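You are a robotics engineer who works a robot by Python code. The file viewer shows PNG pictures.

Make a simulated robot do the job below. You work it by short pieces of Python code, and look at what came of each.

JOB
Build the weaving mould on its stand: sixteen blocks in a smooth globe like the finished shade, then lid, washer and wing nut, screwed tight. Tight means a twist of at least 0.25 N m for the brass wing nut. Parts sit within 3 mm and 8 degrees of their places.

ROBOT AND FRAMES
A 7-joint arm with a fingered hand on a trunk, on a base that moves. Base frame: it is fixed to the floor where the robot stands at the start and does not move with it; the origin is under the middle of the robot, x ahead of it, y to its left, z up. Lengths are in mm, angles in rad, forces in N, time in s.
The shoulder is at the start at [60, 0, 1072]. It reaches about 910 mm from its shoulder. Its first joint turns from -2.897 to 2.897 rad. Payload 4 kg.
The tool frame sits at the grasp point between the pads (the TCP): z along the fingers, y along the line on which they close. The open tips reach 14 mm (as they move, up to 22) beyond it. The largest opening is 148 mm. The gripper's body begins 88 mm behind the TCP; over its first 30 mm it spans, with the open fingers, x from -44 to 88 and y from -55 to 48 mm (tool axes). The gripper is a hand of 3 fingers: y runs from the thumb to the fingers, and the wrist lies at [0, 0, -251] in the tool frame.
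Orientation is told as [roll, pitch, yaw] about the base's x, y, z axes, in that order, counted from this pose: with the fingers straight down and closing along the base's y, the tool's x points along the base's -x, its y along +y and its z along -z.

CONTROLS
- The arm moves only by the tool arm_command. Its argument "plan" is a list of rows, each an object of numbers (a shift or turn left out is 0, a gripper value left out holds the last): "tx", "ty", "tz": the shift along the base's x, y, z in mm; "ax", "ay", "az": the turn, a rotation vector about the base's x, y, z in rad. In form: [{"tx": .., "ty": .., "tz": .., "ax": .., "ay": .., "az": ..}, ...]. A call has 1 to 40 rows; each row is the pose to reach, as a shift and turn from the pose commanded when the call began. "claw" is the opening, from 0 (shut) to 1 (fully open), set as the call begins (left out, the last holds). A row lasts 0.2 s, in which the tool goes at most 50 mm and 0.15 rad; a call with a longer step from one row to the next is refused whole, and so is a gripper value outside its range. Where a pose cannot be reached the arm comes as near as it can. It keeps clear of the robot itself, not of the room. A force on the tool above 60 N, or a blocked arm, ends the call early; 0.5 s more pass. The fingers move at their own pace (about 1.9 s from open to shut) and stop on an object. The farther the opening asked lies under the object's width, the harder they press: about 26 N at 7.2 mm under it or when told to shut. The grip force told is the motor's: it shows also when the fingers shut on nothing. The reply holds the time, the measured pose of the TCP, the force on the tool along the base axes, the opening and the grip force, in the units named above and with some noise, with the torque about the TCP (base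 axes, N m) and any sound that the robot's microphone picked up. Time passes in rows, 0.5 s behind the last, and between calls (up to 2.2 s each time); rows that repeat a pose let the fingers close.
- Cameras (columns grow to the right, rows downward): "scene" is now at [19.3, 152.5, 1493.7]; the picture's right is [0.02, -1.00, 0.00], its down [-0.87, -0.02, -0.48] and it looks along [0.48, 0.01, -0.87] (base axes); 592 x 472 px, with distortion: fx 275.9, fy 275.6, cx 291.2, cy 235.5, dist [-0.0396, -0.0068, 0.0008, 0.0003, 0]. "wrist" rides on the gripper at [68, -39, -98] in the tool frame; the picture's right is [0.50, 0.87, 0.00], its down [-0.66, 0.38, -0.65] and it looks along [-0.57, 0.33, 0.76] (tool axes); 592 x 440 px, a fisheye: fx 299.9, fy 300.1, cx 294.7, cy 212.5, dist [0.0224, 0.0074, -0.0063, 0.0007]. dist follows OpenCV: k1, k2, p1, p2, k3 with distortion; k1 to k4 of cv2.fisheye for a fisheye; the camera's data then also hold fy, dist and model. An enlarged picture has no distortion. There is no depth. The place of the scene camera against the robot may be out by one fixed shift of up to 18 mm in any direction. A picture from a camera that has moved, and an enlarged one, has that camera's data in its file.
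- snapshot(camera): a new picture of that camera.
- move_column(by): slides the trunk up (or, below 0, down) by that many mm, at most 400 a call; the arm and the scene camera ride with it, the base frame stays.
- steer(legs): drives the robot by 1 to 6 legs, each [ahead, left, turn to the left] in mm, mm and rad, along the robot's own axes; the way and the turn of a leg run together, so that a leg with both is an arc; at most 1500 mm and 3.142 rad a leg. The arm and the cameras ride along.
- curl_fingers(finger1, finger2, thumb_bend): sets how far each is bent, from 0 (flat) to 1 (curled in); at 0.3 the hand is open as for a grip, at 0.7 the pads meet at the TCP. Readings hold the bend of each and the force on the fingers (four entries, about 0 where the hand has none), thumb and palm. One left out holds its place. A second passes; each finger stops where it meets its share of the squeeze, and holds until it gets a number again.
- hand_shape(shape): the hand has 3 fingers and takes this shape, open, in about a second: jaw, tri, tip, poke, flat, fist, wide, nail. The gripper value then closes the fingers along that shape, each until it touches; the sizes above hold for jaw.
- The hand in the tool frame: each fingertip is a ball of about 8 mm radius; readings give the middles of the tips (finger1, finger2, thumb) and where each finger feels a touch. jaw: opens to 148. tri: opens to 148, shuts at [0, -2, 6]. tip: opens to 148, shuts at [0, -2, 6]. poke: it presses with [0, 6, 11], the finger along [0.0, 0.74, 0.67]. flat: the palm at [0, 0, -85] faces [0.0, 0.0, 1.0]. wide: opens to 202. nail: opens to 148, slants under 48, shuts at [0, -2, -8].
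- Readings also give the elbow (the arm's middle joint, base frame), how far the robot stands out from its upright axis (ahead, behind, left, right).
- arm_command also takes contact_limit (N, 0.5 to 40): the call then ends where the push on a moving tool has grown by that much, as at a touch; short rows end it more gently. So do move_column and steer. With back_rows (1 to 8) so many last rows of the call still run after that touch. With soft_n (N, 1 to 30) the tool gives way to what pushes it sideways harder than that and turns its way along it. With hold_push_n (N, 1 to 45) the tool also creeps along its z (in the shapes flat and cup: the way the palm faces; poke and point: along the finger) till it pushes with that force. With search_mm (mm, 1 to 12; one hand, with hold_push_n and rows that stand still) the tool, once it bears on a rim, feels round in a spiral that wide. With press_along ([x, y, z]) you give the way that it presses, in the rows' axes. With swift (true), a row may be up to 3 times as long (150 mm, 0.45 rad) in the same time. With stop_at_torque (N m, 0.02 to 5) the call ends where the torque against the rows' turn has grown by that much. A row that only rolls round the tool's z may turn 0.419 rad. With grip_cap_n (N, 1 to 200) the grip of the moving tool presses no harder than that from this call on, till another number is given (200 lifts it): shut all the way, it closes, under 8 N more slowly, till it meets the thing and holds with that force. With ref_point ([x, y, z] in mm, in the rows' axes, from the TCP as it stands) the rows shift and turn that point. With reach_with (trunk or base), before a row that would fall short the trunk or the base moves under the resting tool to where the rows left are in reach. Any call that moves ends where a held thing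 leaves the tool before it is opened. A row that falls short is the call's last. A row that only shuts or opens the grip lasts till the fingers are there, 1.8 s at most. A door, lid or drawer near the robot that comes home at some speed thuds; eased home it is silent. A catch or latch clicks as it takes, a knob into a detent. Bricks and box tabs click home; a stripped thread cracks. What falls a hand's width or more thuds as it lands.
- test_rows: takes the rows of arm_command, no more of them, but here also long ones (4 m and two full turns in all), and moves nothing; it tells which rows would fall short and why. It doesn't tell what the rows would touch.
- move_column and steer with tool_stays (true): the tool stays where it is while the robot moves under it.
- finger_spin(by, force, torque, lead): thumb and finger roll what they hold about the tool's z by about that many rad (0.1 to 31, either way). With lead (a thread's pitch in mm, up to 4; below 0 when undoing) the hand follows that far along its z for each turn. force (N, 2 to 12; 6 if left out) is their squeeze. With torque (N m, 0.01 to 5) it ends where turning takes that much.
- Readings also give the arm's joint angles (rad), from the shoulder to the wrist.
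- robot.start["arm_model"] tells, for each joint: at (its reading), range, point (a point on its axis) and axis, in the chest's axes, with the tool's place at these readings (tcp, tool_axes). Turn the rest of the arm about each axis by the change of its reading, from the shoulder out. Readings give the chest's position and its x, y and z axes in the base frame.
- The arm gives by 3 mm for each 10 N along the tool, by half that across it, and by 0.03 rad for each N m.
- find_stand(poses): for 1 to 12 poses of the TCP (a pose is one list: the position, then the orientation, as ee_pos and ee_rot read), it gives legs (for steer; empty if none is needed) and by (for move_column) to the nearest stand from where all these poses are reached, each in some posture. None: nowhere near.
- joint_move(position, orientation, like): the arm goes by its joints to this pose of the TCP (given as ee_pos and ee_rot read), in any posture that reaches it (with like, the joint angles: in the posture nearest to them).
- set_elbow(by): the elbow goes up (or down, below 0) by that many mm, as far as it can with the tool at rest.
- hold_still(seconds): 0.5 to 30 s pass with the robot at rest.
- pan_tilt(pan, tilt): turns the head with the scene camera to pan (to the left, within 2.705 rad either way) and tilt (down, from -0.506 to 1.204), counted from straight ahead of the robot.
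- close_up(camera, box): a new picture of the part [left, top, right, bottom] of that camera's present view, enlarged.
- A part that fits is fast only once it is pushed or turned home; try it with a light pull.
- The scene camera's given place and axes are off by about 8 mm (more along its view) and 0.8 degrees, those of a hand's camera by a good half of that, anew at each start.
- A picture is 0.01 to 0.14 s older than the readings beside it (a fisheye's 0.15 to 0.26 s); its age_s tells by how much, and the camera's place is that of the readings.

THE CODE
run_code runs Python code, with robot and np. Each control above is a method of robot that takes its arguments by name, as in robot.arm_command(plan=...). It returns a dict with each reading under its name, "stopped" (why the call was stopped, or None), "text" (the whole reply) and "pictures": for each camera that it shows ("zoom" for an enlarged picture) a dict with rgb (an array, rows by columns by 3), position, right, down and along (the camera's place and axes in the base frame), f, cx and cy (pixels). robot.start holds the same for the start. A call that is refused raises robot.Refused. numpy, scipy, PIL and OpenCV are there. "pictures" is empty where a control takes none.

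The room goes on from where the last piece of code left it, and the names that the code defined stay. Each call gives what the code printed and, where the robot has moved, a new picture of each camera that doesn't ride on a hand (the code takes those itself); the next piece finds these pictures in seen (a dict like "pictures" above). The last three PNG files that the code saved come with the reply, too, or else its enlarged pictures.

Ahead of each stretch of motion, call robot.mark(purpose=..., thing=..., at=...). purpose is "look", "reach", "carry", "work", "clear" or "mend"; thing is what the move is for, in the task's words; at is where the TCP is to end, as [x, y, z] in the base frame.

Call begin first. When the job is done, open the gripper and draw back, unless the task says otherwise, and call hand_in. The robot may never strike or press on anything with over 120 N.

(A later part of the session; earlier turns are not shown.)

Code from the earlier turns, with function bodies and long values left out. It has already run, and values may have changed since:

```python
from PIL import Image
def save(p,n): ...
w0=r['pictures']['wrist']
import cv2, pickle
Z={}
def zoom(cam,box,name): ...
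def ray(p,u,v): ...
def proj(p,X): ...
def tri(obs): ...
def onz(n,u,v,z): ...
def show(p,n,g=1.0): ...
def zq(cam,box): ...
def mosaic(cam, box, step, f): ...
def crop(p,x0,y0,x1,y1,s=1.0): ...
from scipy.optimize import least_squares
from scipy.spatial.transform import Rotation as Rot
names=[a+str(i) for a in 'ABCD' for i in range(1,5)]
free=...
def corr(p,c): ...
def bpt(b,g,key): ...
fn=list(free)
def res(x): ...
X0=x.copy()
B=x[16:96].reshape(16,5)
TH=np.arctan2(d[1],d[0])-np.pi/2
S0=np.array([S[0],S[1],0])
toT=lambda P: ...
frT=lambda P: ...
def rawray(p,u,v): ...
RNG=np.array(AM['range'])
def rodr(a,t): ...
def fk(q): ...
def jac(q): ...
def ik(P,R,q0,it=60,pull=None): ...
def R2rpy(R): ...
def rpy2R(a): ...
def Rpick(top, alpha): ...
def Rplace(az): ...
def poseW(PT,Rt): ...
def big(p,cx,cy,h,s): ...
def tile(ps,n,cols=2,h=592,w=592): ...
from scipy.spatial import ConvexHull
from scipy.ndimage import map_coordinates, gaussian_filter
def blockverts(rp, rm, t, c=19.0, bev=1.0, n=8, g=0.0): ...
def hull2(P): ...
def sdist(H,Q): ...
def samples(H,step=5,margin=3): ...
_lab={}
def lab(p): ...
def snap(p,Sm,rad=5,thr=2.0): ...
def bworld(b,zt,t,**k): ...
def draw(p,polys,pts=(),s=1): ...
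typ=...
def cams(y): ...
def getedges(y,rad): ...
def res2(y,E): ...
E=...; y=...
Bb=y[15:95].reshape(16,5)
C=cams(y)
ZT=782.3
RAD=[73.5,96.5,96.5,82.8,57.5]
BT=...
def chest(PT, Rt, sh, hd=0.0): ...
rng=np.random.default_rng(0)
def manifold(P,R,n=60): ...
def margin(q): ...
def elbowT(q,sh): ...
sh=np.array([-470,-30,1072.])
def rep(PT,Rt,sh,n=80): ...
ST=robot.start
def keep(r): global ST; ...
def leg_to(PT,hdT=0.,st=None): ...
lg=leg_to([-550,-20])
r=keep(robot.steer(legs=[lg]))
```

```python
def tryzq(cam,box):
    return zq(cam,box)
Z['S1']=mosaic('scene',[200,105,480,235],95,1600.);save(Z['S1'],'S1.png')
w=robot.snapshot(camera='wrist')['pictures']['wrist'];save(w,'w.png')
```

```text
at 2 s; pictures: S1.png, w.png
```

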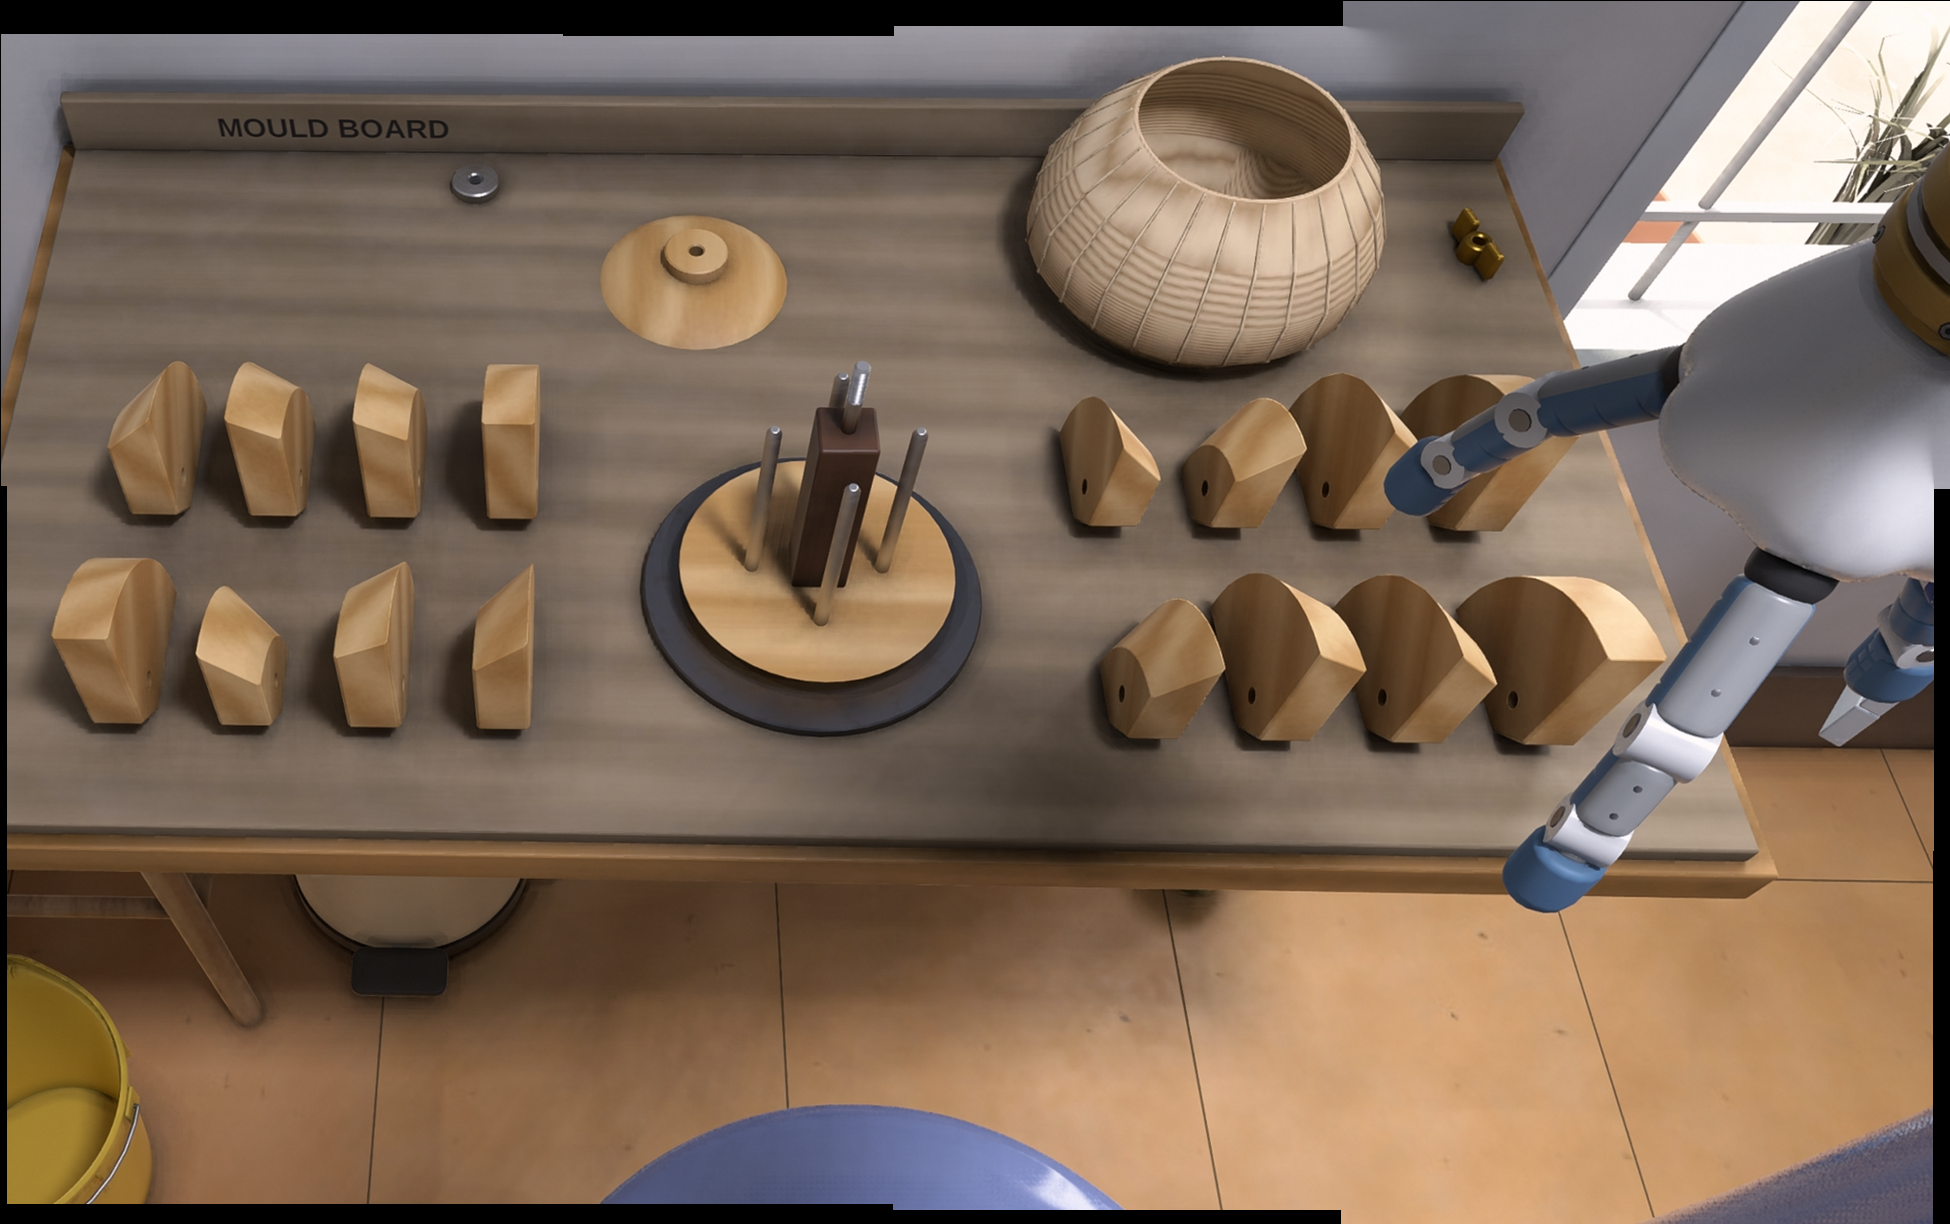

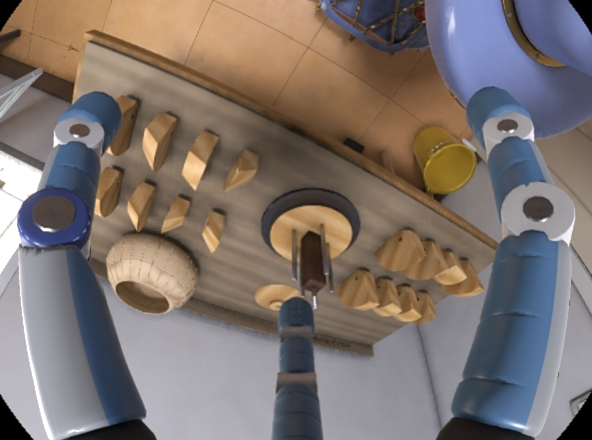

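```python
Z['W1']=mosaic('wrist',[100,95,470,325],100,1300.)
p=Z['W1'];Z['W1']=crop(p,max(0,int(p['cx'])-1050),max(0,int(p['cy'])-650),int(p['cx'])+950,int(p['cy'])+650)
def ring(r,z,c=(0,0),n=24,a0=0.):
    a=np.arange(n)*2*np.pi/n+a0;return np.c_[c[0]+r*np.cos(a),c[1]+r*np.sin(a),np.full(n,float(z))]
M=dict(r0=73.5,r1=96.5,r3=82.8,r4=57.5,t=27.3,c=19.5,bev=1.0,pr=35.,pd=3.75,ph=131.5,pc=1.5,hp=26.3,rp=74.,pw=13.7,hq=133.,hs=174.,sd=4.,rf=92.,hf=5.,yaw=0.,lx=239.,ly=59.5,lr=58.,lk=19.,lh=24.,wx=321.4,wy=199.3,wr=16.,wh=7.)
for k in names: M[k+'x'],M[k+'y']=BT[k];M[k+'a']=0.
def rads(M): return [M['r0'],M['r1'],M['r1'],M['r3'],M['r4']]
def Rz(a): c,s=np.cos(a),np.sin(a);return np.array([[c,-s,0],[s,c,0],[0,0,1]])
def bverts(M,k):
    R=rads(M);return blockverts(R[typ[k][0]],R[typ[k][1]],M['t'],M['c'],M['bev'])
PINAZ=dict(F=0,L=90,N=180,R=270)
def standbodies(M):
    b={};Ry=Rz(M['yaw'])
    for k,a in PINAZ.items():
        c=(M['pr']*np.cos(np.radians(a)),M['pr']*np.sin(np.radians(a)))
        b['pin'+k]=np.r_[ring(M['pd'],M['hp'],c,16),ring(M['pd'],M['ph']-M['pc']*1.5,c,16),ring(M['pd']-M['pc'],M['ph'],c,16)]@Ry.T
    w=M['pw'];e=1.5
    sq=lambda w,e,z:np.array([[sx*(w-a),sy*(w-b),z] for sx in(1,-1) for sy in(1,-1) for a,b in((0,e),(e*.3,e*.3),(e,0))])
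    b['post']=np.r_[sq(w,e,M['hp']),sq(w,e,M['hq']-1),sq(w-1,e,M['hq'])]@Ry.T
    b['stud']=np.r_[ring(M['sd'],M['hq'],n=16),ring(M['sd'],M['hs']-1,n=16),ring(M['sd']-1,M['hs'],n=16)]
    b['plate']=ring(M['rp'],M['hp'],n=64)
    b['foot']=np.r_[ring(M['rf'],0,n=64),ring(M['rf'],M['hf'],n=64)]
    return b
def bodies(M,present):
    b={k:bverts(M,k)@Rz(M[k+'a']).T+[M[k+'x'],M[k+'y'],0] for k in present if k in typ}
    b.update(standbodies(M))
    if 'lid' in present: b['lid']=ring(M['lr'],0.5,(M['lx'],M['ly']),48)
    if 'washer' in present: b['washer']=np.r_[ring(M['wr'],0,(M['wx'],M['wy'])),ring(M['wr'],M['wh'],(M['wx'],M['wy']))]
    return b
def camT(p,G):  # G=(scale, yaw, origin[3]): world = origin + scale*Rz(yaw)*T
    q=dict(p);R=Rz(G[1]);q['position']=(p['position']-G[2:5])@R/G[0]
    for k in('right','down','along'):q[k]=p[k]@R
    return q
def ccorr(p,c):  # correction in the camera's own axes
    q=dict(p);A=np.c_[p['right'],p['down'],p['along']];q['position']=p['position']+A@c[:3]
    A=A@Rot.from_rotvec(c[3:]).as_matrix();q['right'],q['down'],q['along']=A.T;return q
def fingerhulls(st):
    R=rpy2R(st['ee_rot']);P=np.array(st['ee_pos']);out=[]
    sp=np.array([[a,b,c] for a in(-1,0,1) for b in(-1,0,1) for c in(-1,0,1) if(a,b,c)!=(0,0,0)],float);sp/=np.linalg.norm(sp,axis=1)[:,None]
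    for tip,ang in zip(st['fingertips'],(30,150,270)):
        d=np.array([np.cos(np.radians(ang)),np.sin(np.radians(ang)),0]);base=38*d+[0,0,-85];tip=np.array(tip)
        out.append(np.r_[tip+13*sp,base+15*sp,(tip+base)/2+6*d+15*sp]@R.T+P)
    out.append(np.r_[ring(58,-85),ring(58,-136),ring(48,-260)]@R.T+P)
    return out
def safehull(p,V):
    z=(V-p['position'])@p['along']
    if (z>8).sum()<4:return None
    return hull2(proj(p,V[z>8]))
def edges(p,Bd,occ=(),rad=5,step=7,use=None,thr=2.0):
    H={};D={};I={}
    for k,V in Bd.items():
        if ((V-p['position'])@p['along']).min()<10: continue
        P=proj(p,V);I[k]=ConvexHull(P).vertices;H[k]=P[I[k]]
        D[k]=np.linalg.norm(V.mean(0)[:2]-p['position'][:2])+{'plate':2000,'foot':3000,'lid':2000,'stud':-14}.get(k,0)
    OH=[h for h in (safehull(p,V) for V in occ) if h is not None];E={}
    hh,ww=p['rgb'].shape[:2]
    for k in H:
        if use is not None and k not in use: continue
        Sm=samples(H[k],step,2.)
        if not len(Sm):continue
        Sm=Sm[(Sm[:,0]>0)&(Sm[:,0]<ww)&(Sm[:,1]>0)&(Sm[:,1]<hh)]
        for h in OH+[H[j] for j in H if j!=k and D[j]<D[k]]:
            if len(Sm): Sm=Sm[sdist(h,Sm[:,:2])>rad+2]
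        if not len(Sm):continue
        Q=snap(p,Sm,rad,thr)
        if not len(Q):continue
        Q=Q[p['rgb'][np.clip(Q[:,1].astype(int),0,hh-1),np.clip(Q[:,0].astype(int),0,ww-1)].sum(1)>12]
        h=H[k];Ee=np.roll(h,-1,0)-h;N=np.c_[Ee[:,1],-Ee[:,0]]/np.maximum(np.linalg.norm(Ee,axis=1),1e-6)[:,None]
        j=np.argmax(Q@N.T-np.sum(h*N,1),1);E[k]=(Q,I[k][j],np.roll(I[k],-1)[j])
    return E,H
def eres(p,Bd,E):
    r=[]
    for k,(Q,i,j) in E.items():
        P=proj(p,Bd[k]);e=P[j]-P[i];d=Q-P[i];r.append((d[:,0]*e[:,1]-d[:,1]*e[:,0])/np.maximum(np.linalg.norm(e,axis=1),1e-3))
    return np.concatenate(r) if r else np.zeros(0)
G=np.r_[1,TH,S0[:2],ZT]
PIC={}  # name -> picture, state, present things, pose in table frame
ALL=names+['lid','washer']
def addpic(n,p,st,cam,present,c0): PIC[n]=dict(p=p,st=st,cam=cam,present=list(present),T=camT(ccorr(p,c0),G))
def tocam(p,c):
    A=np.c_[p['right'],p['down'],p['along']];return np.r_[A.T@c[:3],A.T@c[3:]]
CC={'scene':tocam(Z['S0'],X0[:6]),'wrist':tocam(Z['W0'],X0[6:12])}
for n,st in(('S0',robot.start),('W0',robot.start),('S1',ST),('W1',ST)):
    cam='scene' if n[0]=='S' else 'wrist';addpic(n,Z[n],st,cam,ALL,CC[cam])
def occT(n): return [(V-G[2:5])@Rz(G[1])/G[0] for V in fingerhulls(PIC[n]['st'])]+PIC[n].get('occ',[])
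def pnp(n,rads_=(14,7,3),use=None):
    I=PIC[n];Bd=bodies(M,I['present'])
    for rad in rads_:
        E,H=edges(I['T'],Bd,occT(n),rad,use=use)
        s=least_squares(lambda c:eres(ccorr(I['T'],c),Bd,E),np.zeros(6),loss='cauchy',f_scale=max(0.6,rad/5),x_scale=[1,1,1,.002,.002,.002]);I['T']=ccorr(I['T'],s.x)
    return np.median(np.abs(s.fun)),len(s.fun)
for n in PIC: print(n,pnp(n))
def ba(keys,pics,rad=3):
    Es={n:edges(PIC[n]['T'],bodies(M,PIC[n]['present']),occT(n),rad)[0] for n in pics}
    x0=np.r_[[M[k] for k in keys],np.zeros(6*len(pics))];nk=len(keys)
    sc=np.r_[[0.01 if k[-1]=='a' or k=='yaw' else 1 for k in keys],np.tile([1,1,1,.002,.002,.002],len(pics))]
    def f(x):
        m=dict(M);m.update(zip(keys,x[:nk]));Bd=bodies(m,ALL)
        return np.concatenate([eres(ccorr(PIC[n]['T'],x[nk+6*i:nk+6*i+6]),Bd,Es[n]) for i,n in enumerate(pics)]+[(x[:nk]-x0[:nk])/sc[:nk]*0.3])
    s=least_squares(f,x0,loss='cauchy',f_scale=0.6,x_scale=sc,max_nfev=15)
    M.update(zip(keys,map(float,s.x[:nk])))
    for i,n in enumerate(pics):PIC[n]['T']=ccorr(PIC[n]['T'],s.x[nk+6*i:nk+6*i+6])
    return np.median(np.abs(s.fun))
keys=[k for k in M if k not in('pr','yaw','lk','lh') and not(k[:2] in typ and k[2]=='a')]
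for rad in(5,3,3):print(ba(keys,list(PIC),rad))
print({k:round(v,2) for k,v in M.items()})
def overlay(n,rad=3):
    I=PIC[n];E,H=edges(I['T'],bodies(M,I['present']),occT(n),rad);return draw(I['T'],H.values(),[e[0] for e in E.values()])
a=overlay('W1');c=proj(PIC['W1']['T'],[0,0,70]).astype(int);b=overlay('S1');d=proj(PIC['S1']['T'],[0,0,70]).astype(int)
tile([cv2.resize(a[c[1]-300:c[1]+300,c[0]-300:c[0]+300],(900,900)),cv2.resize(b[d[1]-220:d[1]+220,d[0]-220:d[0]+220],(900,900))],'o.png',2,900,900)
```

```text
S0 (np.float64(0.39188028171236494), 963)
W0 (np.float64(0.4056097100466578), 569)
S1 (np.float64(0.40249157053069684), 920)
W1 (np.float64(0.44044675477195816), 756)
0.17004370964402402
0.14432974722977593
0.14214675408139182
{'r0': 73.16, 'r1': 96.56, 'r3': 83.0, 'r4': 57.57, 't': 27.22, 'c': 20.51, 'bev': 1.58, 'pr': 35.0, 'pd': 3.87, 'ph': 131.54, 'pc': 1.44, 'hp': 24.85, 'rp': 73.88, 'pw': 14.4, 'hq': 132.95, 'hs': 174.0, 'sd': 3.87, 'rf': 92.22, 'hf': 6.31, 'yaw': 0.0, 'lx': 239.51, 'ly': 58.67, 'lr': 58.2, 'lk': 19.0, 'lh': 24.0, 'wx': 321.05, 'wy': 198.12, 'wr': 14.75, 'wh': 7.69, 'A1x': -102.21, 'A1y': 165.29, 'A1a': 0.0, 'A2x': -102.29, 'A2y': 231.44, 'A2a': 0.0, 'A3x': -102.25, 'A3y': 297.7, 'A3a': 0.0, 'A4x': -102.29, 'A4y': 363.7, 'A4a': 0.0, 'B1x': 33.84, 'B1y': 165.26, 'B1a': 0.0, 'B2x': 33.76, 'B2y': 231.4, 'B2a': 0.0, 'B3x': 33.79, 'B3y': 297.53, 'B3a': 0.0, 'B4x': 33.81, 'B4y': 363.57, 'B4a': 0.0, 'C1x': -102.4, 'C1y': -165.42, 'C1a': 0.0, 'C2x': -102.37, 'C2y': -231.51, 'C2a': 0.0, 'C3x': -102.49, 'C3y': -297.64, 'C3a': 0.0, 'C4x': -102.46, 'C4y': -363.65, 'C4a': 0.0, 'D1x': 33.73, 'D1y': -165.38, 'D1a': 0.0, 'D2x': 33.8, 'D2y': -231.58, 'D2a': 0.0, 'D3x': 33.63, 'D3y': -297.64, 'D3a': 0.0, 'D4x': 33.55, 'D4y': -363.71, 'D4a': 0.0}
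at 2 s; pictures: o.png
```

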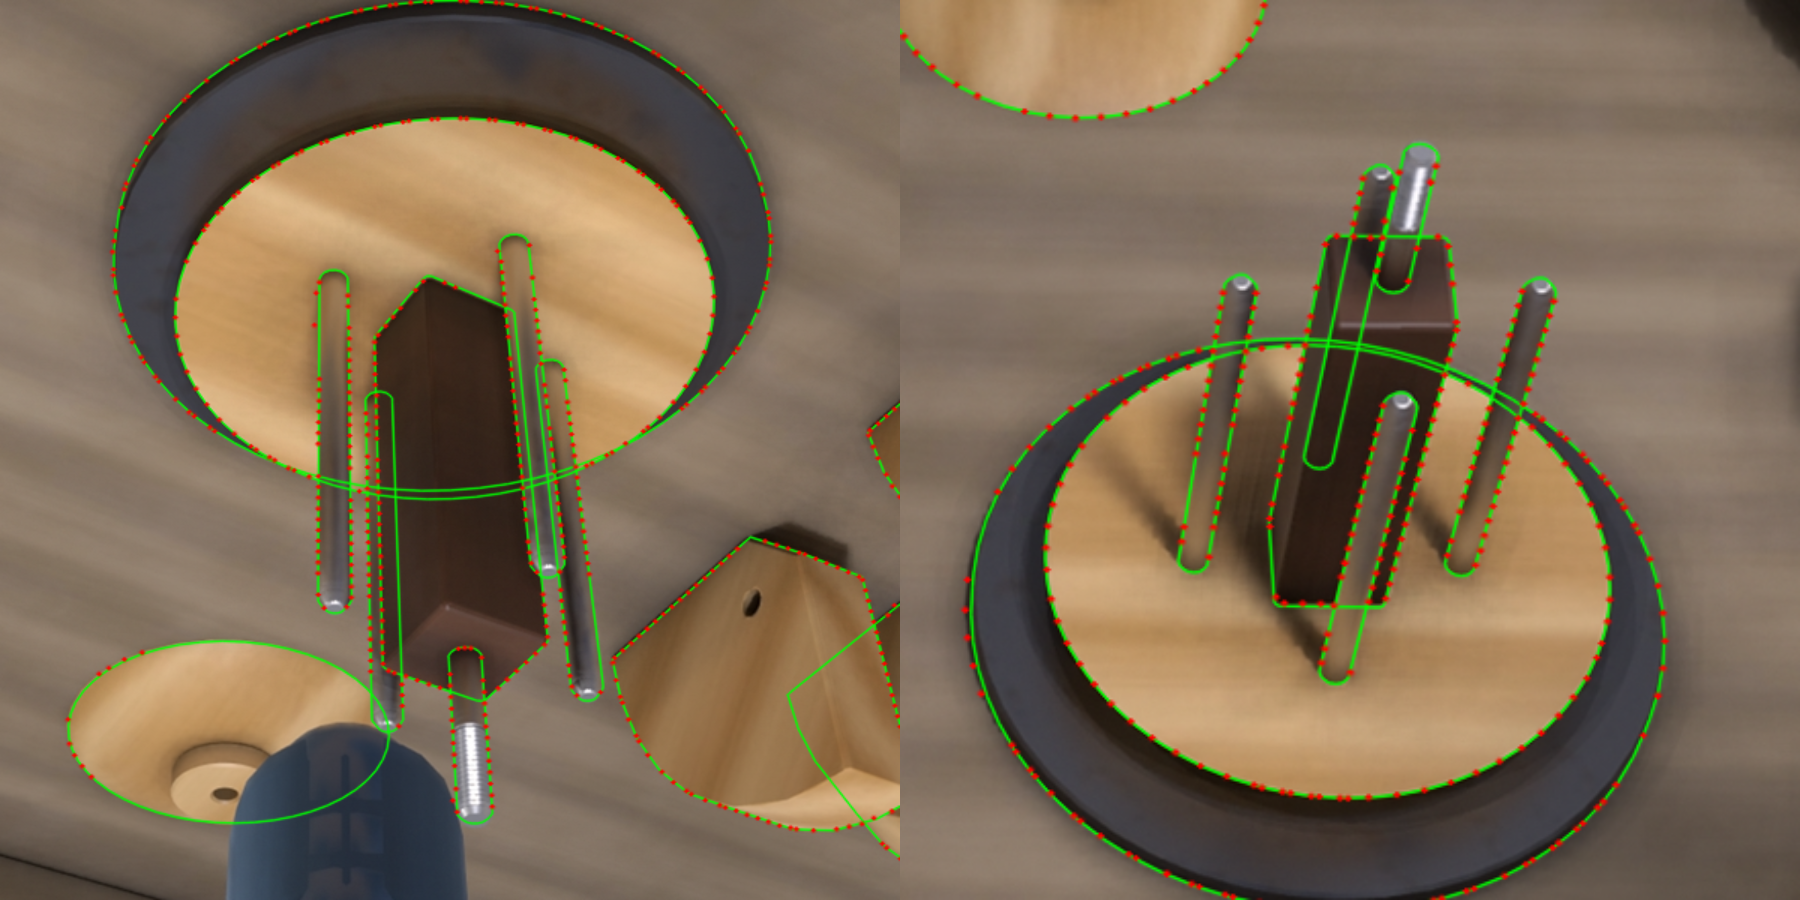

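```python
def axes(p): return np.c_[p['right'],p['down'],p['along']]
def handeye(pics=None,verbose=True,w=None):
    global G
    pics=pics or list(PIC)
    def f(x):
        g=x[:5];r=[]
        for n in pics:
            I=PIC[n];c=x[5:11] if I['cam']=='scene' else x[11:17]
            q=camT(ccorr(I['p'],c),g);k=(w or {}).get(n,1.)*(0.6 if I['cam']=='scene' else 1)
            # compare where the two poses put a point 300 mm ahead, and their directions
            r.append(k*((q['position']+200*q['along'])-(I['T']['position']+200*I['T']['along']))/0.8)
            r.append(k*Rot.from_matrix(axes(q)@axes(I['T']).T).as_rotvec()/0.002)
        r+=[x[5:8]/10,x[8:11]/0.01,x[11:14]/3,x[14:17]/0.005,[(x[0]-1)/0.05]]
        return np.concatenate(r)
    s=least_squares(f,np.r_[G,CC['scene'],CC['wrist']],x_scale=np.r_[.003,.002,1,1,1,np.tile([1,1,1,.002,.002,.002],2)])
    G=s.x[:5];CC['scene']=s.x[5:11];CC['wrist']=s.x[11:17]
    sd=np.sqrt(np.diag(np.linalg.inv(s.jac.T@s.jac)))
    if verbose:
        print('scale %.4f yaw %.3f'%(G[0],np.degrees(G[1])),G[2:],'sd',sd[0].round(4),np.degrees(sd[1]).round(2),sd[2:5]);
        for k in CC:print(k,CC[k][:3],np.degrees(CC[k][3:]))
        for i,n in enumerate(pics):print(n,s.fun[6*i:6*i+3]*0.8,np.degrees(s.fun[6*i+3:6*i+6]*0.002))
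handeye()
# table frame now has z=0 on the board
def W(PT): return G[2:5]+G[0]*(Rz(G[1])@np.asarray(PT,float))
def Tt(P): return (np.asarray(P,float)-G[2:5])@Rz(G[1])/G[0]
def WR_(Rt): return Rz(G[1])@Rt
def cur(st=None):
    st=st or ST;return np.array(st['ee_pos']),rpy2R(st['ee_rot'])
def rows_from(Ps,Rs,P0,R0):
    rows=[];prev=np.zeros(3)
    for P,R in zip(Ps,Rs):
        v=Rot.from_matrix(R@R0.T).as_rotvec();a=np.linalg.norm(v)
        if a>1e-6:
            alt=v*(a-2*np.pi)/a
            if np.linalg.norm(alt-prev)<np.linalg.norm(v-prev): v=alt
        prev=v;d=P-P0
        rows.append(dict(tx=float(d[0]),ty=float(d[1]),tz=float(d[2]),ax=float(v[0]),ay=float(v[1]),az=float(v[2])))
    return rows
def timed(Ps,Rs,vmax=45.,wmax=0.135,acc=0.34,vend=0.25):
    # dense path -> rows with ease in and out
    Ps=np.array(Ps);dl=np.linalg.norm(np.diff(Ps,axis=0),axis=1)
    RR=Rot.from_matrix(np.array(Rs));da=(RR[1:]*RR[:-1].inv()).magnitude()
    s=np.r_[0,np.cumsum(np.maximum(np.maximum(dl/vmax,da/wmax),1e-9))];L=s[-1]
    n=1
    while True:
        i=np.arange(n);v=np.minimum(1,np.minimum(acc*(i+1),vend+acc*(n-1-i)))
        if v.sum()>=L:break
        n+=1
    ss=np.cumsum(v)*L/v.sum();ss[-1]=L
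    from scipy.spatial.transform import Slerp
    return np.c_[[np.interp(ss,s,Ps[:,k]) for k in range(3)]].T,Slerp(s,RR)(np.clip(ss,0,L)).as_matrix()
def bez(C,u):
    C=[np.array(c,float) for c in C]
    from math import comb
    n=len(C)-1;return sum(comb(n,i)*((1-u)**(n-i)*u**i)[:,None]*c for i,c in enumerate(C))
sstep=lambda u,a=0,b=1:(lambda x:x*x*(3-2*x))(np.clip((u-a)/(b-a),0,1))
YC=-7.2;ZTIP=13.
def pickpose(k,top,alpha,c,back=0.):
    Rt=Rpick(top,np.radians(alpha));C=np.array([M[k+'x']+c[0],M[k+'y'],c[1]])
    R=WR_(Rt);return W(C)-R@np.array([0,YC,ZTIP+back]),R
P0,R0=cur();P1,R1=pickpose('C3',1,80,(33,39),back=85)
u=np.linspace(0,1,200)
Ps=bez([P0,(P0+P1)/2+[0,0,30],P1-R1[:,2]*70,P1],u)
Rs=[Rot.from_rotvec(Rot.from_matrix(R1@(Rz(-np.pi)@R0).T).as_rotvec()*s).as_matrix()@Rz(-np.pi*s)@R0 for s in np.clip(u/0.92,0,1)]
rows=rows_from(*timed(Ps,Rs),P0,R0);print(len(rows),Tt(P0),Tt(P1),rows[-1])
print(robot.test_rows(plan=rows))
```

```text
scale 1.0273 yaw 15.967 [594.75  75.42 771.72] sd 0.0108 0.25 [3.8  2.94 5.48]
scene [  0.56  -9.74 -13.93] [-0.19 -0.45  0.16]
wrist [-1.48  1.31  3.16] [0.17 0.02 0.3 ]
S0 [ 0.14 -0.28 -0.06] [-0.01 -0.01  0.  ]
W0 [-0.    1.1   0.54] [-0.07 -0.02  0.09]
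S1 [-0.23  0.24 -0.12] [-0.02 -0.   -0.01]
W1 [ 0.06 -1.07 -0.43] [ 0.04 -0.01 -0.06]
26 [-253.96 -181.48  309.03] [ -52.93 -304.65  132.94] {'tx': 233.3683393330594, 'ty': -64.83941480550823, 'tz': -180.90145567414697, 'ax': -0.2648094199205372, 'ay': -0.07595785233862606, 'az': -3.1308108621263093}
{'stopped': None, 'text': 'every row is in reach\nfingertips at the last pose, as now bent (base frame): [[706.0, -261.0, 890.0], [571.0, -299.0, 915.0], [604.0, -162.0, 903.0]]', 'every row is in reach': '', 'fingertips at the last pose, as now bent (base frame)': [[706.0, -261.0, 890.0], [571.0, -299.0, 915.0], [604.0, -162.0, 903.0]], 'pictures': {}}
at 2 s; pictures: scene
```

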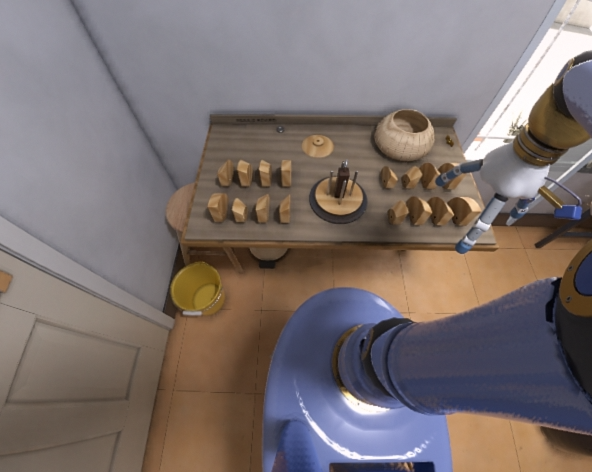

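```python
P1,R1=pickpose('C3',1,80,(33,39),back=98)
Ps=bez([P0,(P0+P1)/2+[0,0,30],P1-R1[:,2]*70,P1],u)
rows=rows_from(*timed(Ps,Rs),P0,R0)
robot.mark(purpose='reach',thing='bottom-layer block',at=list(map(float,pickpose('C3',1,80,(33,39))[0])))
r=keep(robot.arm_command(plan=rows,claw=64/148));print(r['text']);print(P1,R2rpy(R1))
w=robot.snapshot(camera='wrist')['pictures']['wrist'];save(w,'w.png')
```

```text
time_s: 7.1
ee_pos: [630.5, -239.9, 919.3]
ee_rot: [-0.003, -0.178, -2.866]
wrist_force: [0.3, 0.6, -0.8]
moment: [0.04, -0.02, 0.01]
width: 63.9
grip_force: 0.0
shape: jaw
bend: [0.53, 0.53, 0.53]
finger forces: [0.1, 0.1, 0.0, 0.1, 0.0, 0.0]
fingertips: [[34.8, 19.6, 5.7], [-33.7, 20.4, 6.0], [-0.1, -40.8, 5.4]]
joint angles: [0.237, 0.888, -0.562, 1.197, 0.335, 1.306, 0.813]
elbow: [393.5, -89.1, 1260.7]
joints allow a turn about the tool's z of: [2.443, -4.363]
trunk travel left (down, up): [-507.0, 83.0]
robot x, y, heading: [56.6, -96.2, 0.281]
stands out: [627.0, 325.0, 330.0, 351.0]
chest position: [56.1, -95.5, 1072.9]
chest axes: [[0.961, 0.2765, -0.0001], [-0.2765, 0.961, 0.0], [0.0001, 0.0, 1.0]]
head pan, tilt: [0.019, 1.065]
[ 630.74 -239.82  921.1 ] [ 0.   -0.17 -2.86]
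at 7 s; pictures: scene, w.png
```

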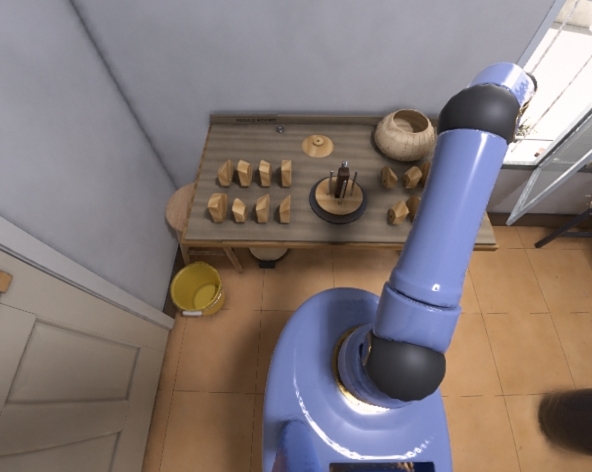

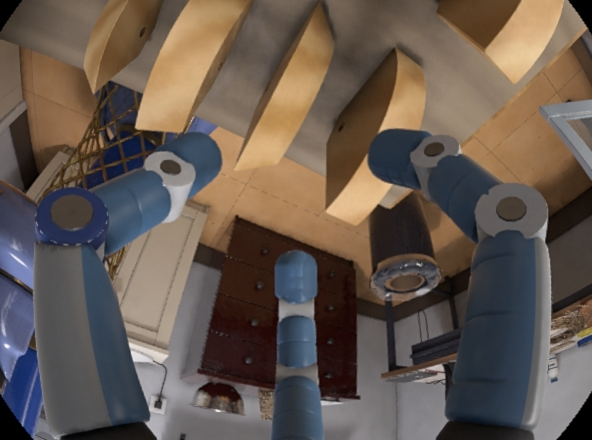

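```python
def wpic(f=620.,box=(40,0,560,330),step=150):
    p=mosaic('wrist',box,step,f)
    x0=max(0,int(p['cx']-1.25*f));y0=max(0,int(p['cy']-1.05*f))
    return crop(p,x0,y0,int(p['cx']+1.25*f),int(p['cy']+0.6*f))
Z['W2']=wpic(720.)
addpic('W2',Z['W2'],ST,'wrist',ALL,CC['wrist'])
Image.fromarray(overlay('W2')).save('o.png');print(Z['W2']['rgb'].shape,Z['W2']['cx'],Z['W2']['cy'])
```

```text
(1188, 1800, 3) 900.1604894484838 756.6800000000001
at 7 s; pictures: o.png
```

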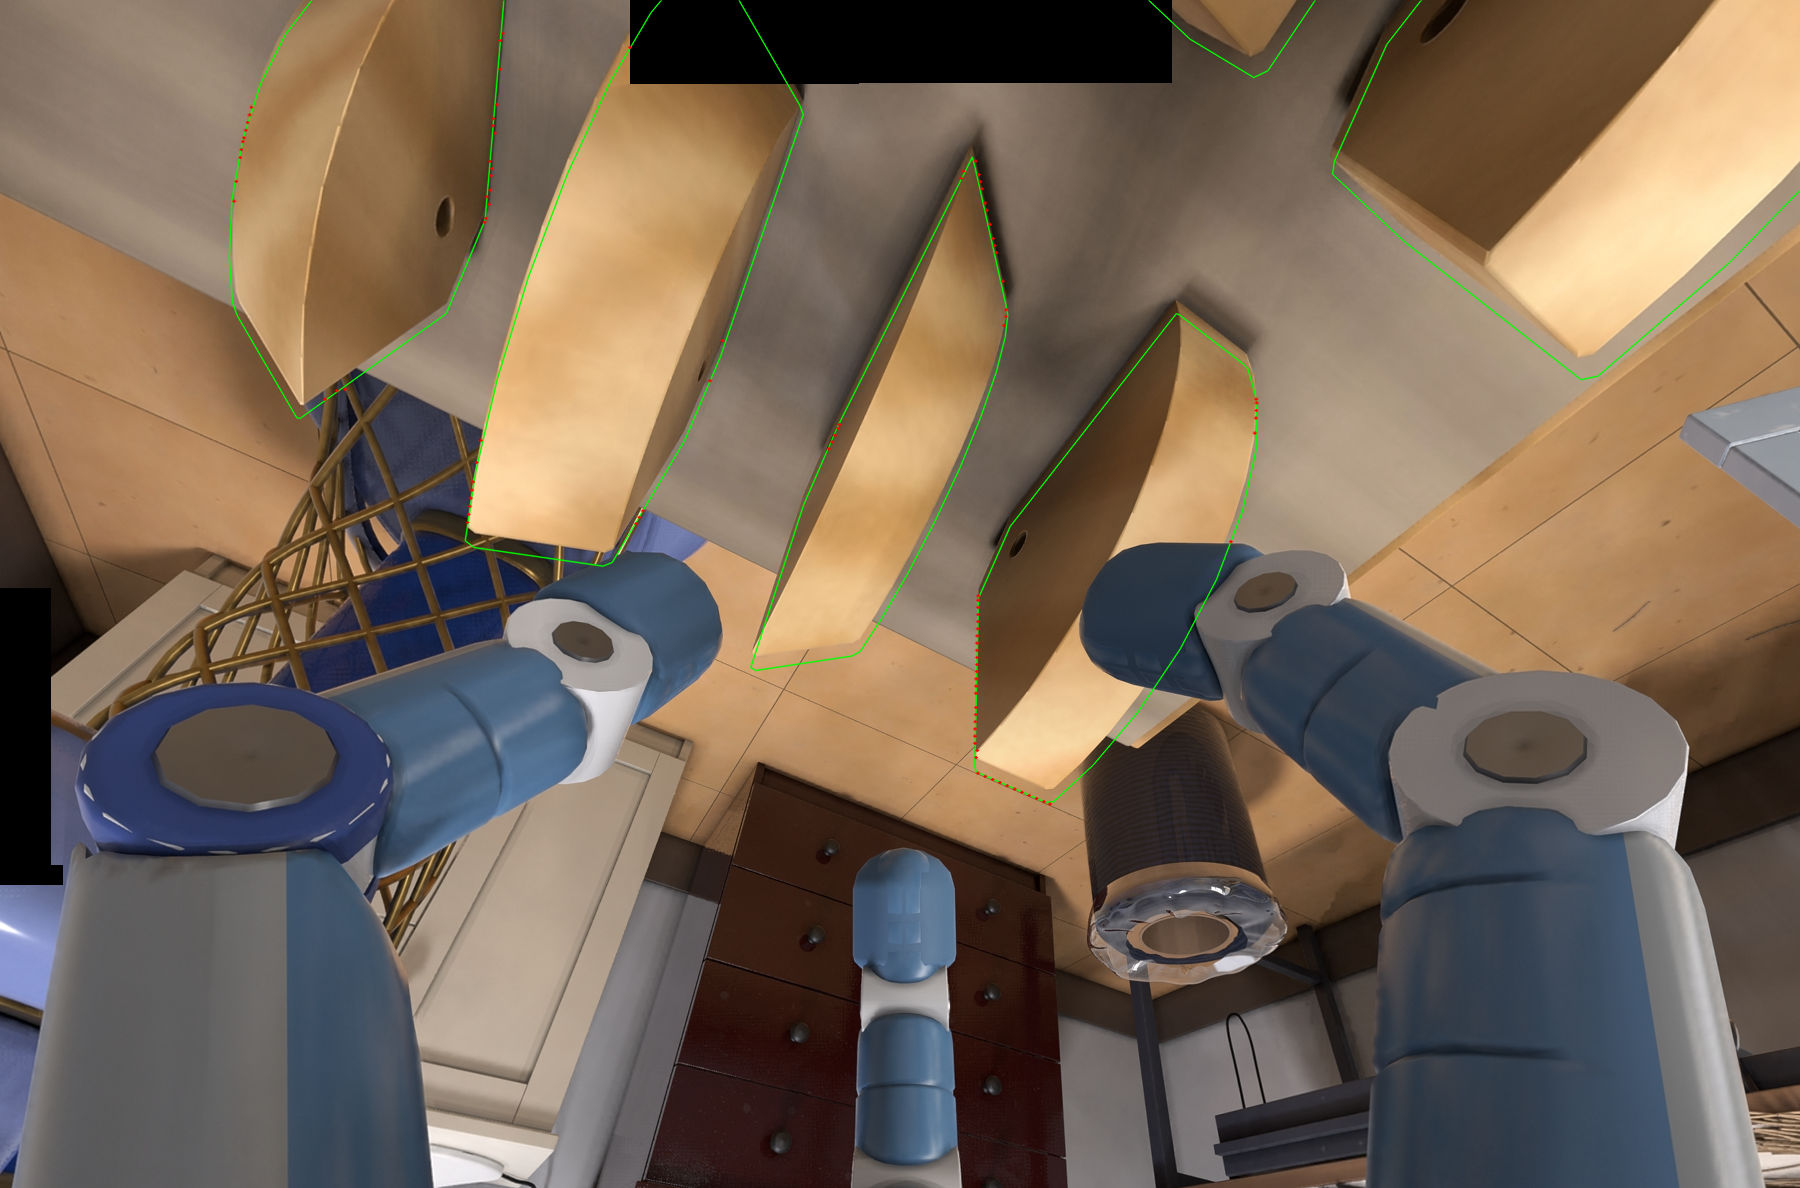

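```python
print(pnp('W2',(20,12,6,3)))
handeye()
def toolcam(p,st):
    q=ccorr(p,CC['wrist']);P,R=cur(st);q['position']=(q['position']-P)@R
    for k in('right','down','along'):q[k]=q[k]@R
    return q
tc=toolcam(Z['W2'],ST);print(tc['position'],tc['along'])
def onfinger(tc,u,v,ang,hw):
    d=np.array([np.cos(np.radians(ang)),np.sin(np.radians(ang)),0]);n=np.array([-d[1],d[0],0]);o,r=ray(tc,u,v);s=np.sign(o@n)
    X=o+r*(s*hw-o@n)/(r@n);return np.array([X@d,X[2]])
for hw in(8.5,10.5):
    print(hw,'f1 PIP',onfinger(tc,1525,746,30,hw),'rim',onfinger(tc,1688,746,30,hw),'DIP',onfinger(tc,1266,592,30,hw),'rim',onfinger(tc,1347,585,30,hw),'th PIP',onfinger(tc,248,755,270,hw),'rim',onfinger(tc,80,770,270,hw),'DIP',onfinger(tc,582,642,270,hw))
print('f1 outline',[onfinger(tc,*uv,30,0) for uv in[(1080,615),(1115,548),(1230,543),(1100,660),(1200,698),(1260,750),(1385,835),(1385,900),(1365,1180),(1705,870),(1765,1180)]])
print('th outline',[onfinger(tc,*uv,270,0) for uv in[(722,630),(690,565),(630,552),(700,680),(640,720),(560,780),(390,870),(405,980),(432,1180),(70,860),(18,1180)]])
for t in ST['fingertips']:print(proj(tc,t), 8*720/((t-tc['position'])@tc['along']))
Image.fromarray(overlay('W2')[:900]).save('o.png')
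```

```text
(np.float64(0.22177131135685457), 563)
scale 1.0390 yaw 16.002 [596.39  79.39 766.47] sd 0.0051 0.22 [1.31 1.57 3.44]
scene [ -3.99  -7.64 -18.6 ] [-0.19 -0.47  0.13]
wrist [-0.01  0.44  2.55] [ 0.13 -0.    0.31]
S0 [ 0.53 -0.39 -0.08] [-0.01 -0.01  0.  ]
W0 [0.7  1.   1.06] [-0.07 -0.06  0.03]
S1 [-0.59  0.19 -0.14] [-0.02 -0.   -0.01]
W1 [-0.51 -1.05  0.11] [ 0.05 -0.05 -0.12]
W2 [-0.16  0.18 -1.04] [ 0.03 -0.1   0.12]
[ 65.78 -38.34 -96.74] [-0.56  0.33  0.76]
8.5 f1 PIP [ 62.94 -52.33] rim [ 70.55 -56.99] DIP [ 55.37 -18.9 ] rim [ 62.22 -23.88] th PIP [ 64.44 -53.22] rim [ 71.26 -58.77] DIP [ 48.19 -23.29]
10.5 f1 PIP [ 62.07 -53.87] rim [ 69.41 -58.37] DIP [ 54.76 -21.6 ] rim [ 61.37 -26.41] th PIP [ 63.53 -54.74] rim [ 70.11 -60.1 ] DIP [ 47.84 -25.85]
f1 outline [array([34.13,  7.72]), array([43.7 , 22.56]), array([58.45,  7.87]), array([34.44, -5.98]), array([ 44.07, -22.37]), array([ 46.98, -34.44]), array([ 52.52, -50.26]), array([ 49.44, -56.67]), array([ 38.21, -77.34]), array([ 69.09, -61.77]), array([ 58.56, -80.99])]
th outline [array([32.97,  4.7 ]), array([41.56, 19.22]), array([50.68, 14.56]), array([33.55, -9.85]), array([ 38.87, -22.76]), array([ 44.05, -37.04]), array([ 53.16, -53.93]), array([ 47.48, -63.33]), array([ 39.25, -77.  ]), array([ 71.53, -60.66]), array([ 60.14, -80.46])]
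[1116.04  602.77] 50.4318090679481
[904.48 855.48] 37.6043511309235
[675.59 606.75] 50.59846400395235
at 7 s; pictures: o.png
```

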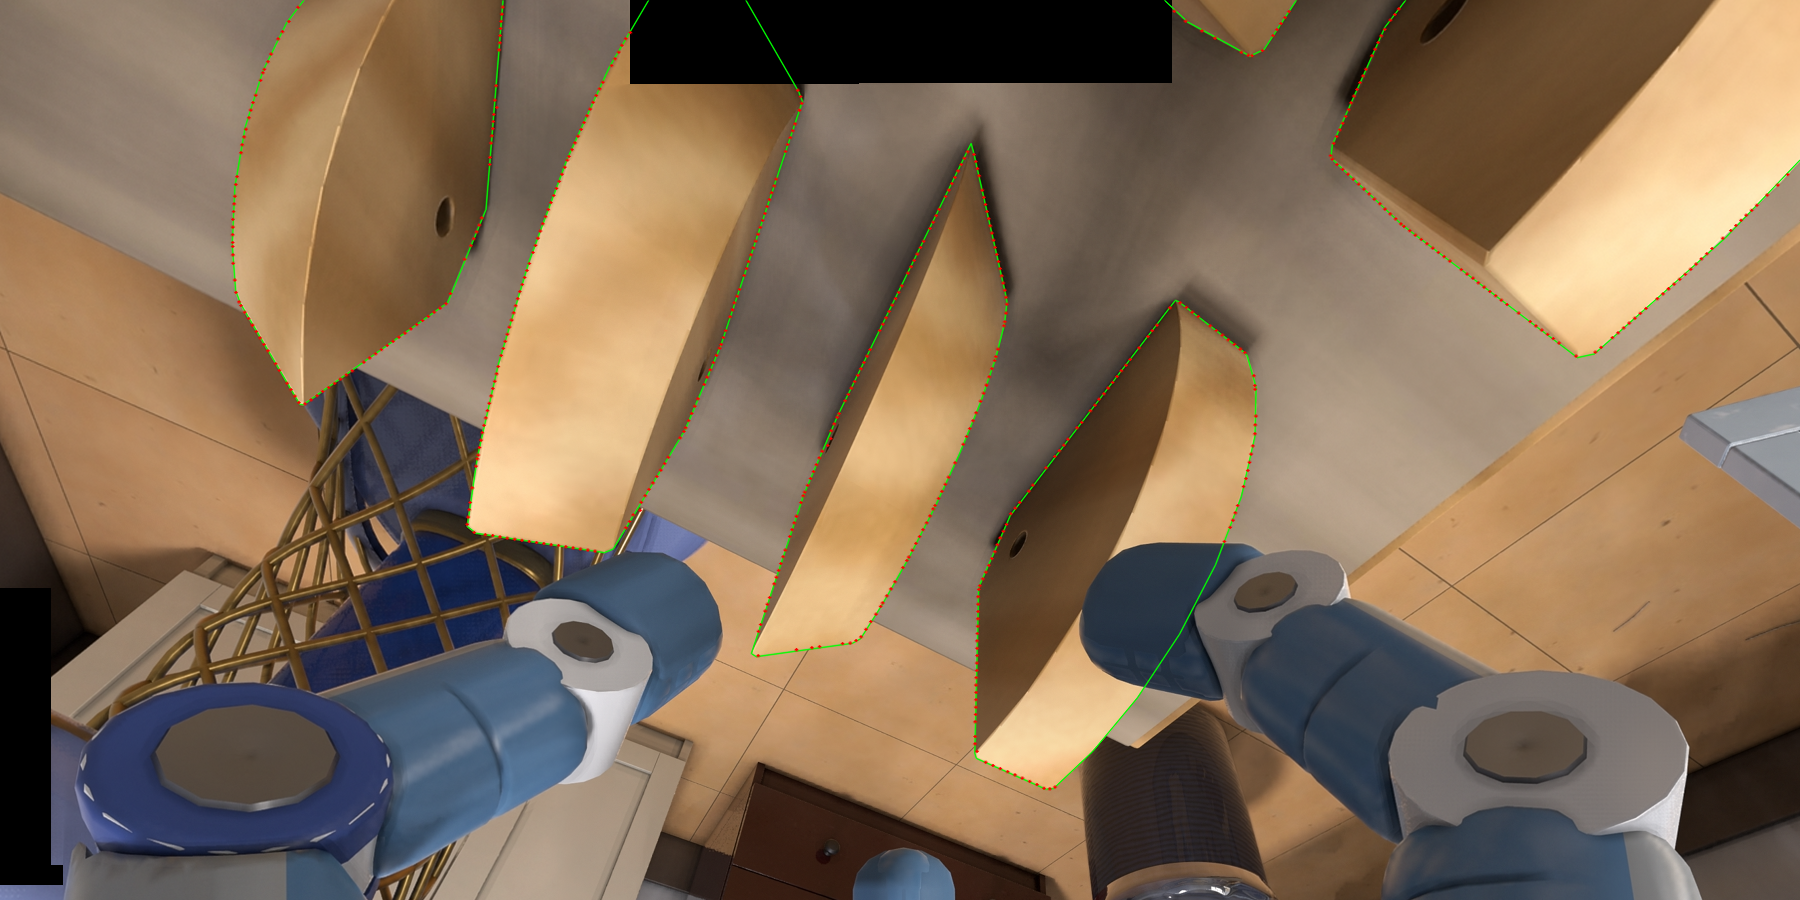

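```python
tc0=toolcam(w0,robot.start)
def onfinger_raw(u,v,ang,hw):
    d=np.array([np.cos(np.radians(ang)),np.sin(np.radians(ang)),0]);n=np.array([-d[1],d[0],0]);o,r=rawray(tc0,u,v);s=np.sign(o@n)
    X=o+r*(s*hw-o@n)/(r@n);return np.array([X@d,X[2]])
JO=[onfinger_raw(537,208,30,9.5),onfinger_raw(509,126,30,9),onfinger_raw(53,212,270,9.5),onfinger_raw(80,130,270,9)];print(JO)
def joints(rho,thumb):
    # rho: tip's distance from the axis -> base, PIP, DIP, tip in (radius, z)
    s=(rho-40)/42.
    if thumb: a=np.array([[64,-54.],[48,-24.]]);b=np.array(JO[2:])
    else: a=np.array([[62.5,-53.],[55,-19.5]]);b=np.array(JO[:2])
    j=a+(b-a)*s*(1.3 if s<0 else 1)
    return np.array([[40,-85],j[0],j[1],[rho,5.8]])
def handsph(rf,rt):
    out=[]
    for ang,rho,th in((30,rf,0),(150,rf,0),(270,rt,1)):
        J=joints(rho,th);d=np.array([np.cos(np.radians(ang)),np.sin(np.radians(ang)),0]);rr=[11,10.5,9,8.2]
        for i in range(3):
            for s in np.linspace(0,1,6)[(i>0):]:
                j=J[i]*(1-s)+J[i+1]*s;out.append([*(j[0]*d+[0,0,j[1]]),rr[i]*(1-s)+rr[i+1]*s])
    for z in(-100,-120):
        for a in np.arange(12)*np.pi/6: out.append([34*np.cos(a),36*np.sin(a),z,14])
    for z in np.arange(-150,-270,-20): out.append([0,0,z,46])
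    out+=[[68,-39,-106,20],[50,-29,-118,14]]
    return np.array(out)
def sphdist(Sx,V):
    eq=ConvexHull(V).equations;return np.max(Sx[:,:3]@eq[:,:3].T+eq[:,3],1)-Sx[:,3]
def worldbodies(present,placed={}):
    b={k:np.array([W(v) for v in V]) for k,V in bodies(M,present).items() if k not in('plate','lid')}
    Wv=lambda V:G[2:5]+G[0]*np.asarray(V,float)@Rz(G[1]).T
    b['plate']=Wv(np.r_[ring(M['rp'],M['hp']),ring(M['rp']-15,8)])
    if 'lid' in present: b['lid']=Wv(np.r_[ring(M['lr'],0,(M['lx'],M['ly'])),ring(20,25,(M['lx'],M['ly']))])
    b['table']=Wv([[x,y,z] for x in(-162,370) for y in(-482,482) for z in(-40,0)])
    b['rail']=Wv([[x,y,z] for x in(351,370) for y in(-468,468) for z in(0,40)])
    b['wall']=Wv([[x,y,z] for x in(364,400) for y in(-700,900) for z in(-700,1500)])
    b['shade']=Wv(np.concatenate([ring(r,z,(238,-241)) for r,z in((76,0),(103,27),(103,56),(88,84),(62,112))]))
    for (pin,l) in placed: b[pin+str(l)]=Wv(seatverts(pin,l))
    return b
GAP=0.5
def seatframe(pin,l,h=0.):
    # block frame (u, w, v) with w = up, on the stand, in table units
    a=np.radians(PINAZ[pin])+M['yaw'];eu=np.array([np.cos(a+np.pi/4),np.sin(a+np.pi/4),0]);ev=np.array([np.cos(a-np.pi/4),np.sin(a-np.pi/4),0])
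    return GAP*(eu+ev)+[0,0,M['hp']+(l-0.5)*M['t']+h],np.c_[eu,[0,0,1],ev]
def seatverts(pin,l):
    O,A=seatframe(pin,l);R=rads(M);return blockverts(R[l],R[l-1],M['t'],M['c'],M['bev'])@A.T+O
def clear(P,R,rf,rt,Bd,skip=(),n=4):
    Sx=handsph(rf,rt);Sx[:,:3]=Sx[:,:3]@R.T+P
    d={k:sphdist(Sx,V) for k,V in Bd.items() if k not in skip}
    return [(k,round(float(v.min()),1),int(v.argmin())) for k,v in sorted(d.items(),key=lambda kv:kv[1].min())[:n]]
ZTIP=5.8;YC=-7.4
def pickpose(k,top,alpha,c,back=0.,beta=0.,yc=None):
    Rt=Rpick(top,np.radians(alpha))@Rot.from_euler('x',-np.radians(beta)).as_matrix()
    C=np.array([M[k+'x']+c[0]/G[0],M[k+'y'],c[1]/G[0]]);R=WR_(Rt)
    if yc is None: yc=-(M['t']*G[0]+16)/np.cos(np.radians(beta))/6
    return W(C)-R@np.array([0,yc,ZTIP])-back*WR_(Rpick(top,np.radians(alpha)))[:,2],R
PRESENT=list(ALL);PLACED={}
Bd=worldbodies(PRESENT)
for w_ in(58,64):
  for back in(60,40,20,0):
    P,R=pickpose('C3',1,80,(35,41),back);print(w_,back,clear(P,R,w_/2+8,w_/2+8,Bd))
print(np.linalg.det(seatframe('N',1)[1]))
# hole place and size
for n in('W0','W2'):
    T=PIC[n]['T']
    for k,s,uv in ([('C4',1,(295,323)),('A1',-1,(1556,550)),('C3',1,(486,358))] if n=='W0' else [('C1',-1,(444,217)),('C4',1,(1018,543))]):
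        o,d=ray(T,*uv);X=o+d*(M[k+'y']+s*M['t']/2-o[1])/d[1];print(n,k,X[0]-M[k+'x'],X[2])
```

```text
[array([ 68.12, -56.98]), array([ 80.11, -25.6 ]), array([ 66.55, -56.52]), array([ 78.5 , -24.94])]
58 60 [('C3', 7.3, 47), ('C4', 15.2, 28), ('C2', 24.2, 47), ('D4', 31.2, 7)]
58 40 [('C3', 7.3, 47), ('C4', 10.5, 25), ('C2', 15.0, 46), ('D4', 27.8, 5)]
58 20 [('C3', 3.5, 31), ('C4', 8.0, 23), ('C2', 9.6, 43), ('D3', 13.1, 78)]
58 0 [('C2', 0.3, 40), ('C3', 3.5, 15), ('C4', 7.5, 21), ('D3', 7.7, 78)]
64 60 [('C3', 10.3, 47), ('C4', 13.9, 28), ('C2', 22.9, 47), ('D4', 29.9, 7)]
64 40 [('C3', 8.8, 31), ('C4', 10.6, 26), ('C2', 12.0, 46), ('D4', 27.3, 5)]
64 20 [('C3', 5.0, 31), ('C2', 6.7, 43), ('C4', 7.4, 23), ('D3', 13.1, 78)]
64 0 [('C2', -0.4, 40), ('C3', 5.0, 15), ('C4', 7.5, 20), ('D3', 7.7, 78)]
1.0000000000000002
W0 C4 23.659186593798182 24.6191141656401
W0 A1 24.059427191301467 24.166614301835125
W0 C3 25.03007589864272 23.462916548168437
W2 C1 24.30841950744862 24.352999054797237
W2 C4 24.466833461392653 23.680150827004468
at 7 s; pictures: none, as the robot has not moved
```

```python
def line(P0,R0,P1,R1,n=40):
    u=np.linspace(0,1,n);v=Rot.from_matrix(R1@R0.T).as_rotvec()
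    return [P0+(P1-P0)*s for s in u],[Rot.from_rotvec(v*s).as_matrix()@R0 for s in u]
CMD=[None,None]
def go(Ps,Rs,hold=0,test=False,vmax=45.,wmax=0.135,acc=0.34,vend=0.25,base=None,**kw):
    P0,R0=base or (CMD if CMD[0] is not None else cur())
    a,b=timed(Ps,Rs,vmax,wmax,acc,vend);rows=rows_from(a,b,P0,R0);rows+=[rows[-1]]*hold
    if test: return len(rows),robot.test_rows(plan=rows)['text']
    r=keep(robot.arm_command(plan=rows,**kw))
    CMD[:]=[None,None] if r['stopped'] else [np.array(Ps[-1]),np.array(Rs[-1])]
    P,R=cur()
    print('rows',len(rows),'stopped',r['stopped'],'t',r['time_s'],'err',P-Ps[-1],np.degrees(Rot.from_matrix(R@np.array(Rs[-1]).T).as_rotvec()),'F',r['wrist_force'],'M',r['moment'],'q',r['joint angles'],{k:r[k] for k in r if 'sound' in k or 'heard' in k})
    return r
def hand(r=None):
    r=r or ST;print({k:r[k] for k in r if k in('width','grip_force','bend','finger forces','fingertips') or 'touch' in k})
P1,R1=pickpose('C3',1,80,(34,45),0,yc=-10);Pm,_=pickpose('C3',1,80,(34,45),55,yc=-10)
print(clear(P1,R1,38,38,Bd))
P0,R0=cur()
u=np.linspace(0,1,60);Ps=bez([P0,Pm,Pm,P1],u);Rs=[R1]*60;Rs=line(P0,R0,P1,R1,20)[1]+[R1]*40
r=go(Ps,Rs,vmax=28,claw=60/148);hand()
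p=zq('wrist',[170,40,430,270]);save(p,'w.png')
```

```text
[('C2', 3.9, 40), ('C3', 5.7, 47), ('C4', 6.4, 21), ('D3', 6.6, 78)]
rows 6 stopped None t 8.8 err [-1.58  0.88  2.22] [-0.04 -0.28  0.21] F [-0.1, 0.1, 0.4] M [0.0, 0.04, 0.0] q [0.255, 0.991, -0.513, 1.339, 0.377, 1.058, 0.766] {}
{'width': 61.5, 'grip_force': 0.1, 'bend': [0.54, 0.54, 0.53], 'finger forces': [0.1, 0.0, 0.0, 0.1, 0.0, 0.1], 'fingertips': [[32.9, 18.9, 5.3], [-33.7, 18.5, 5.6], [0.2, -38.3, 6.6]]}
at 9 s; pictures: scene, w.png
```

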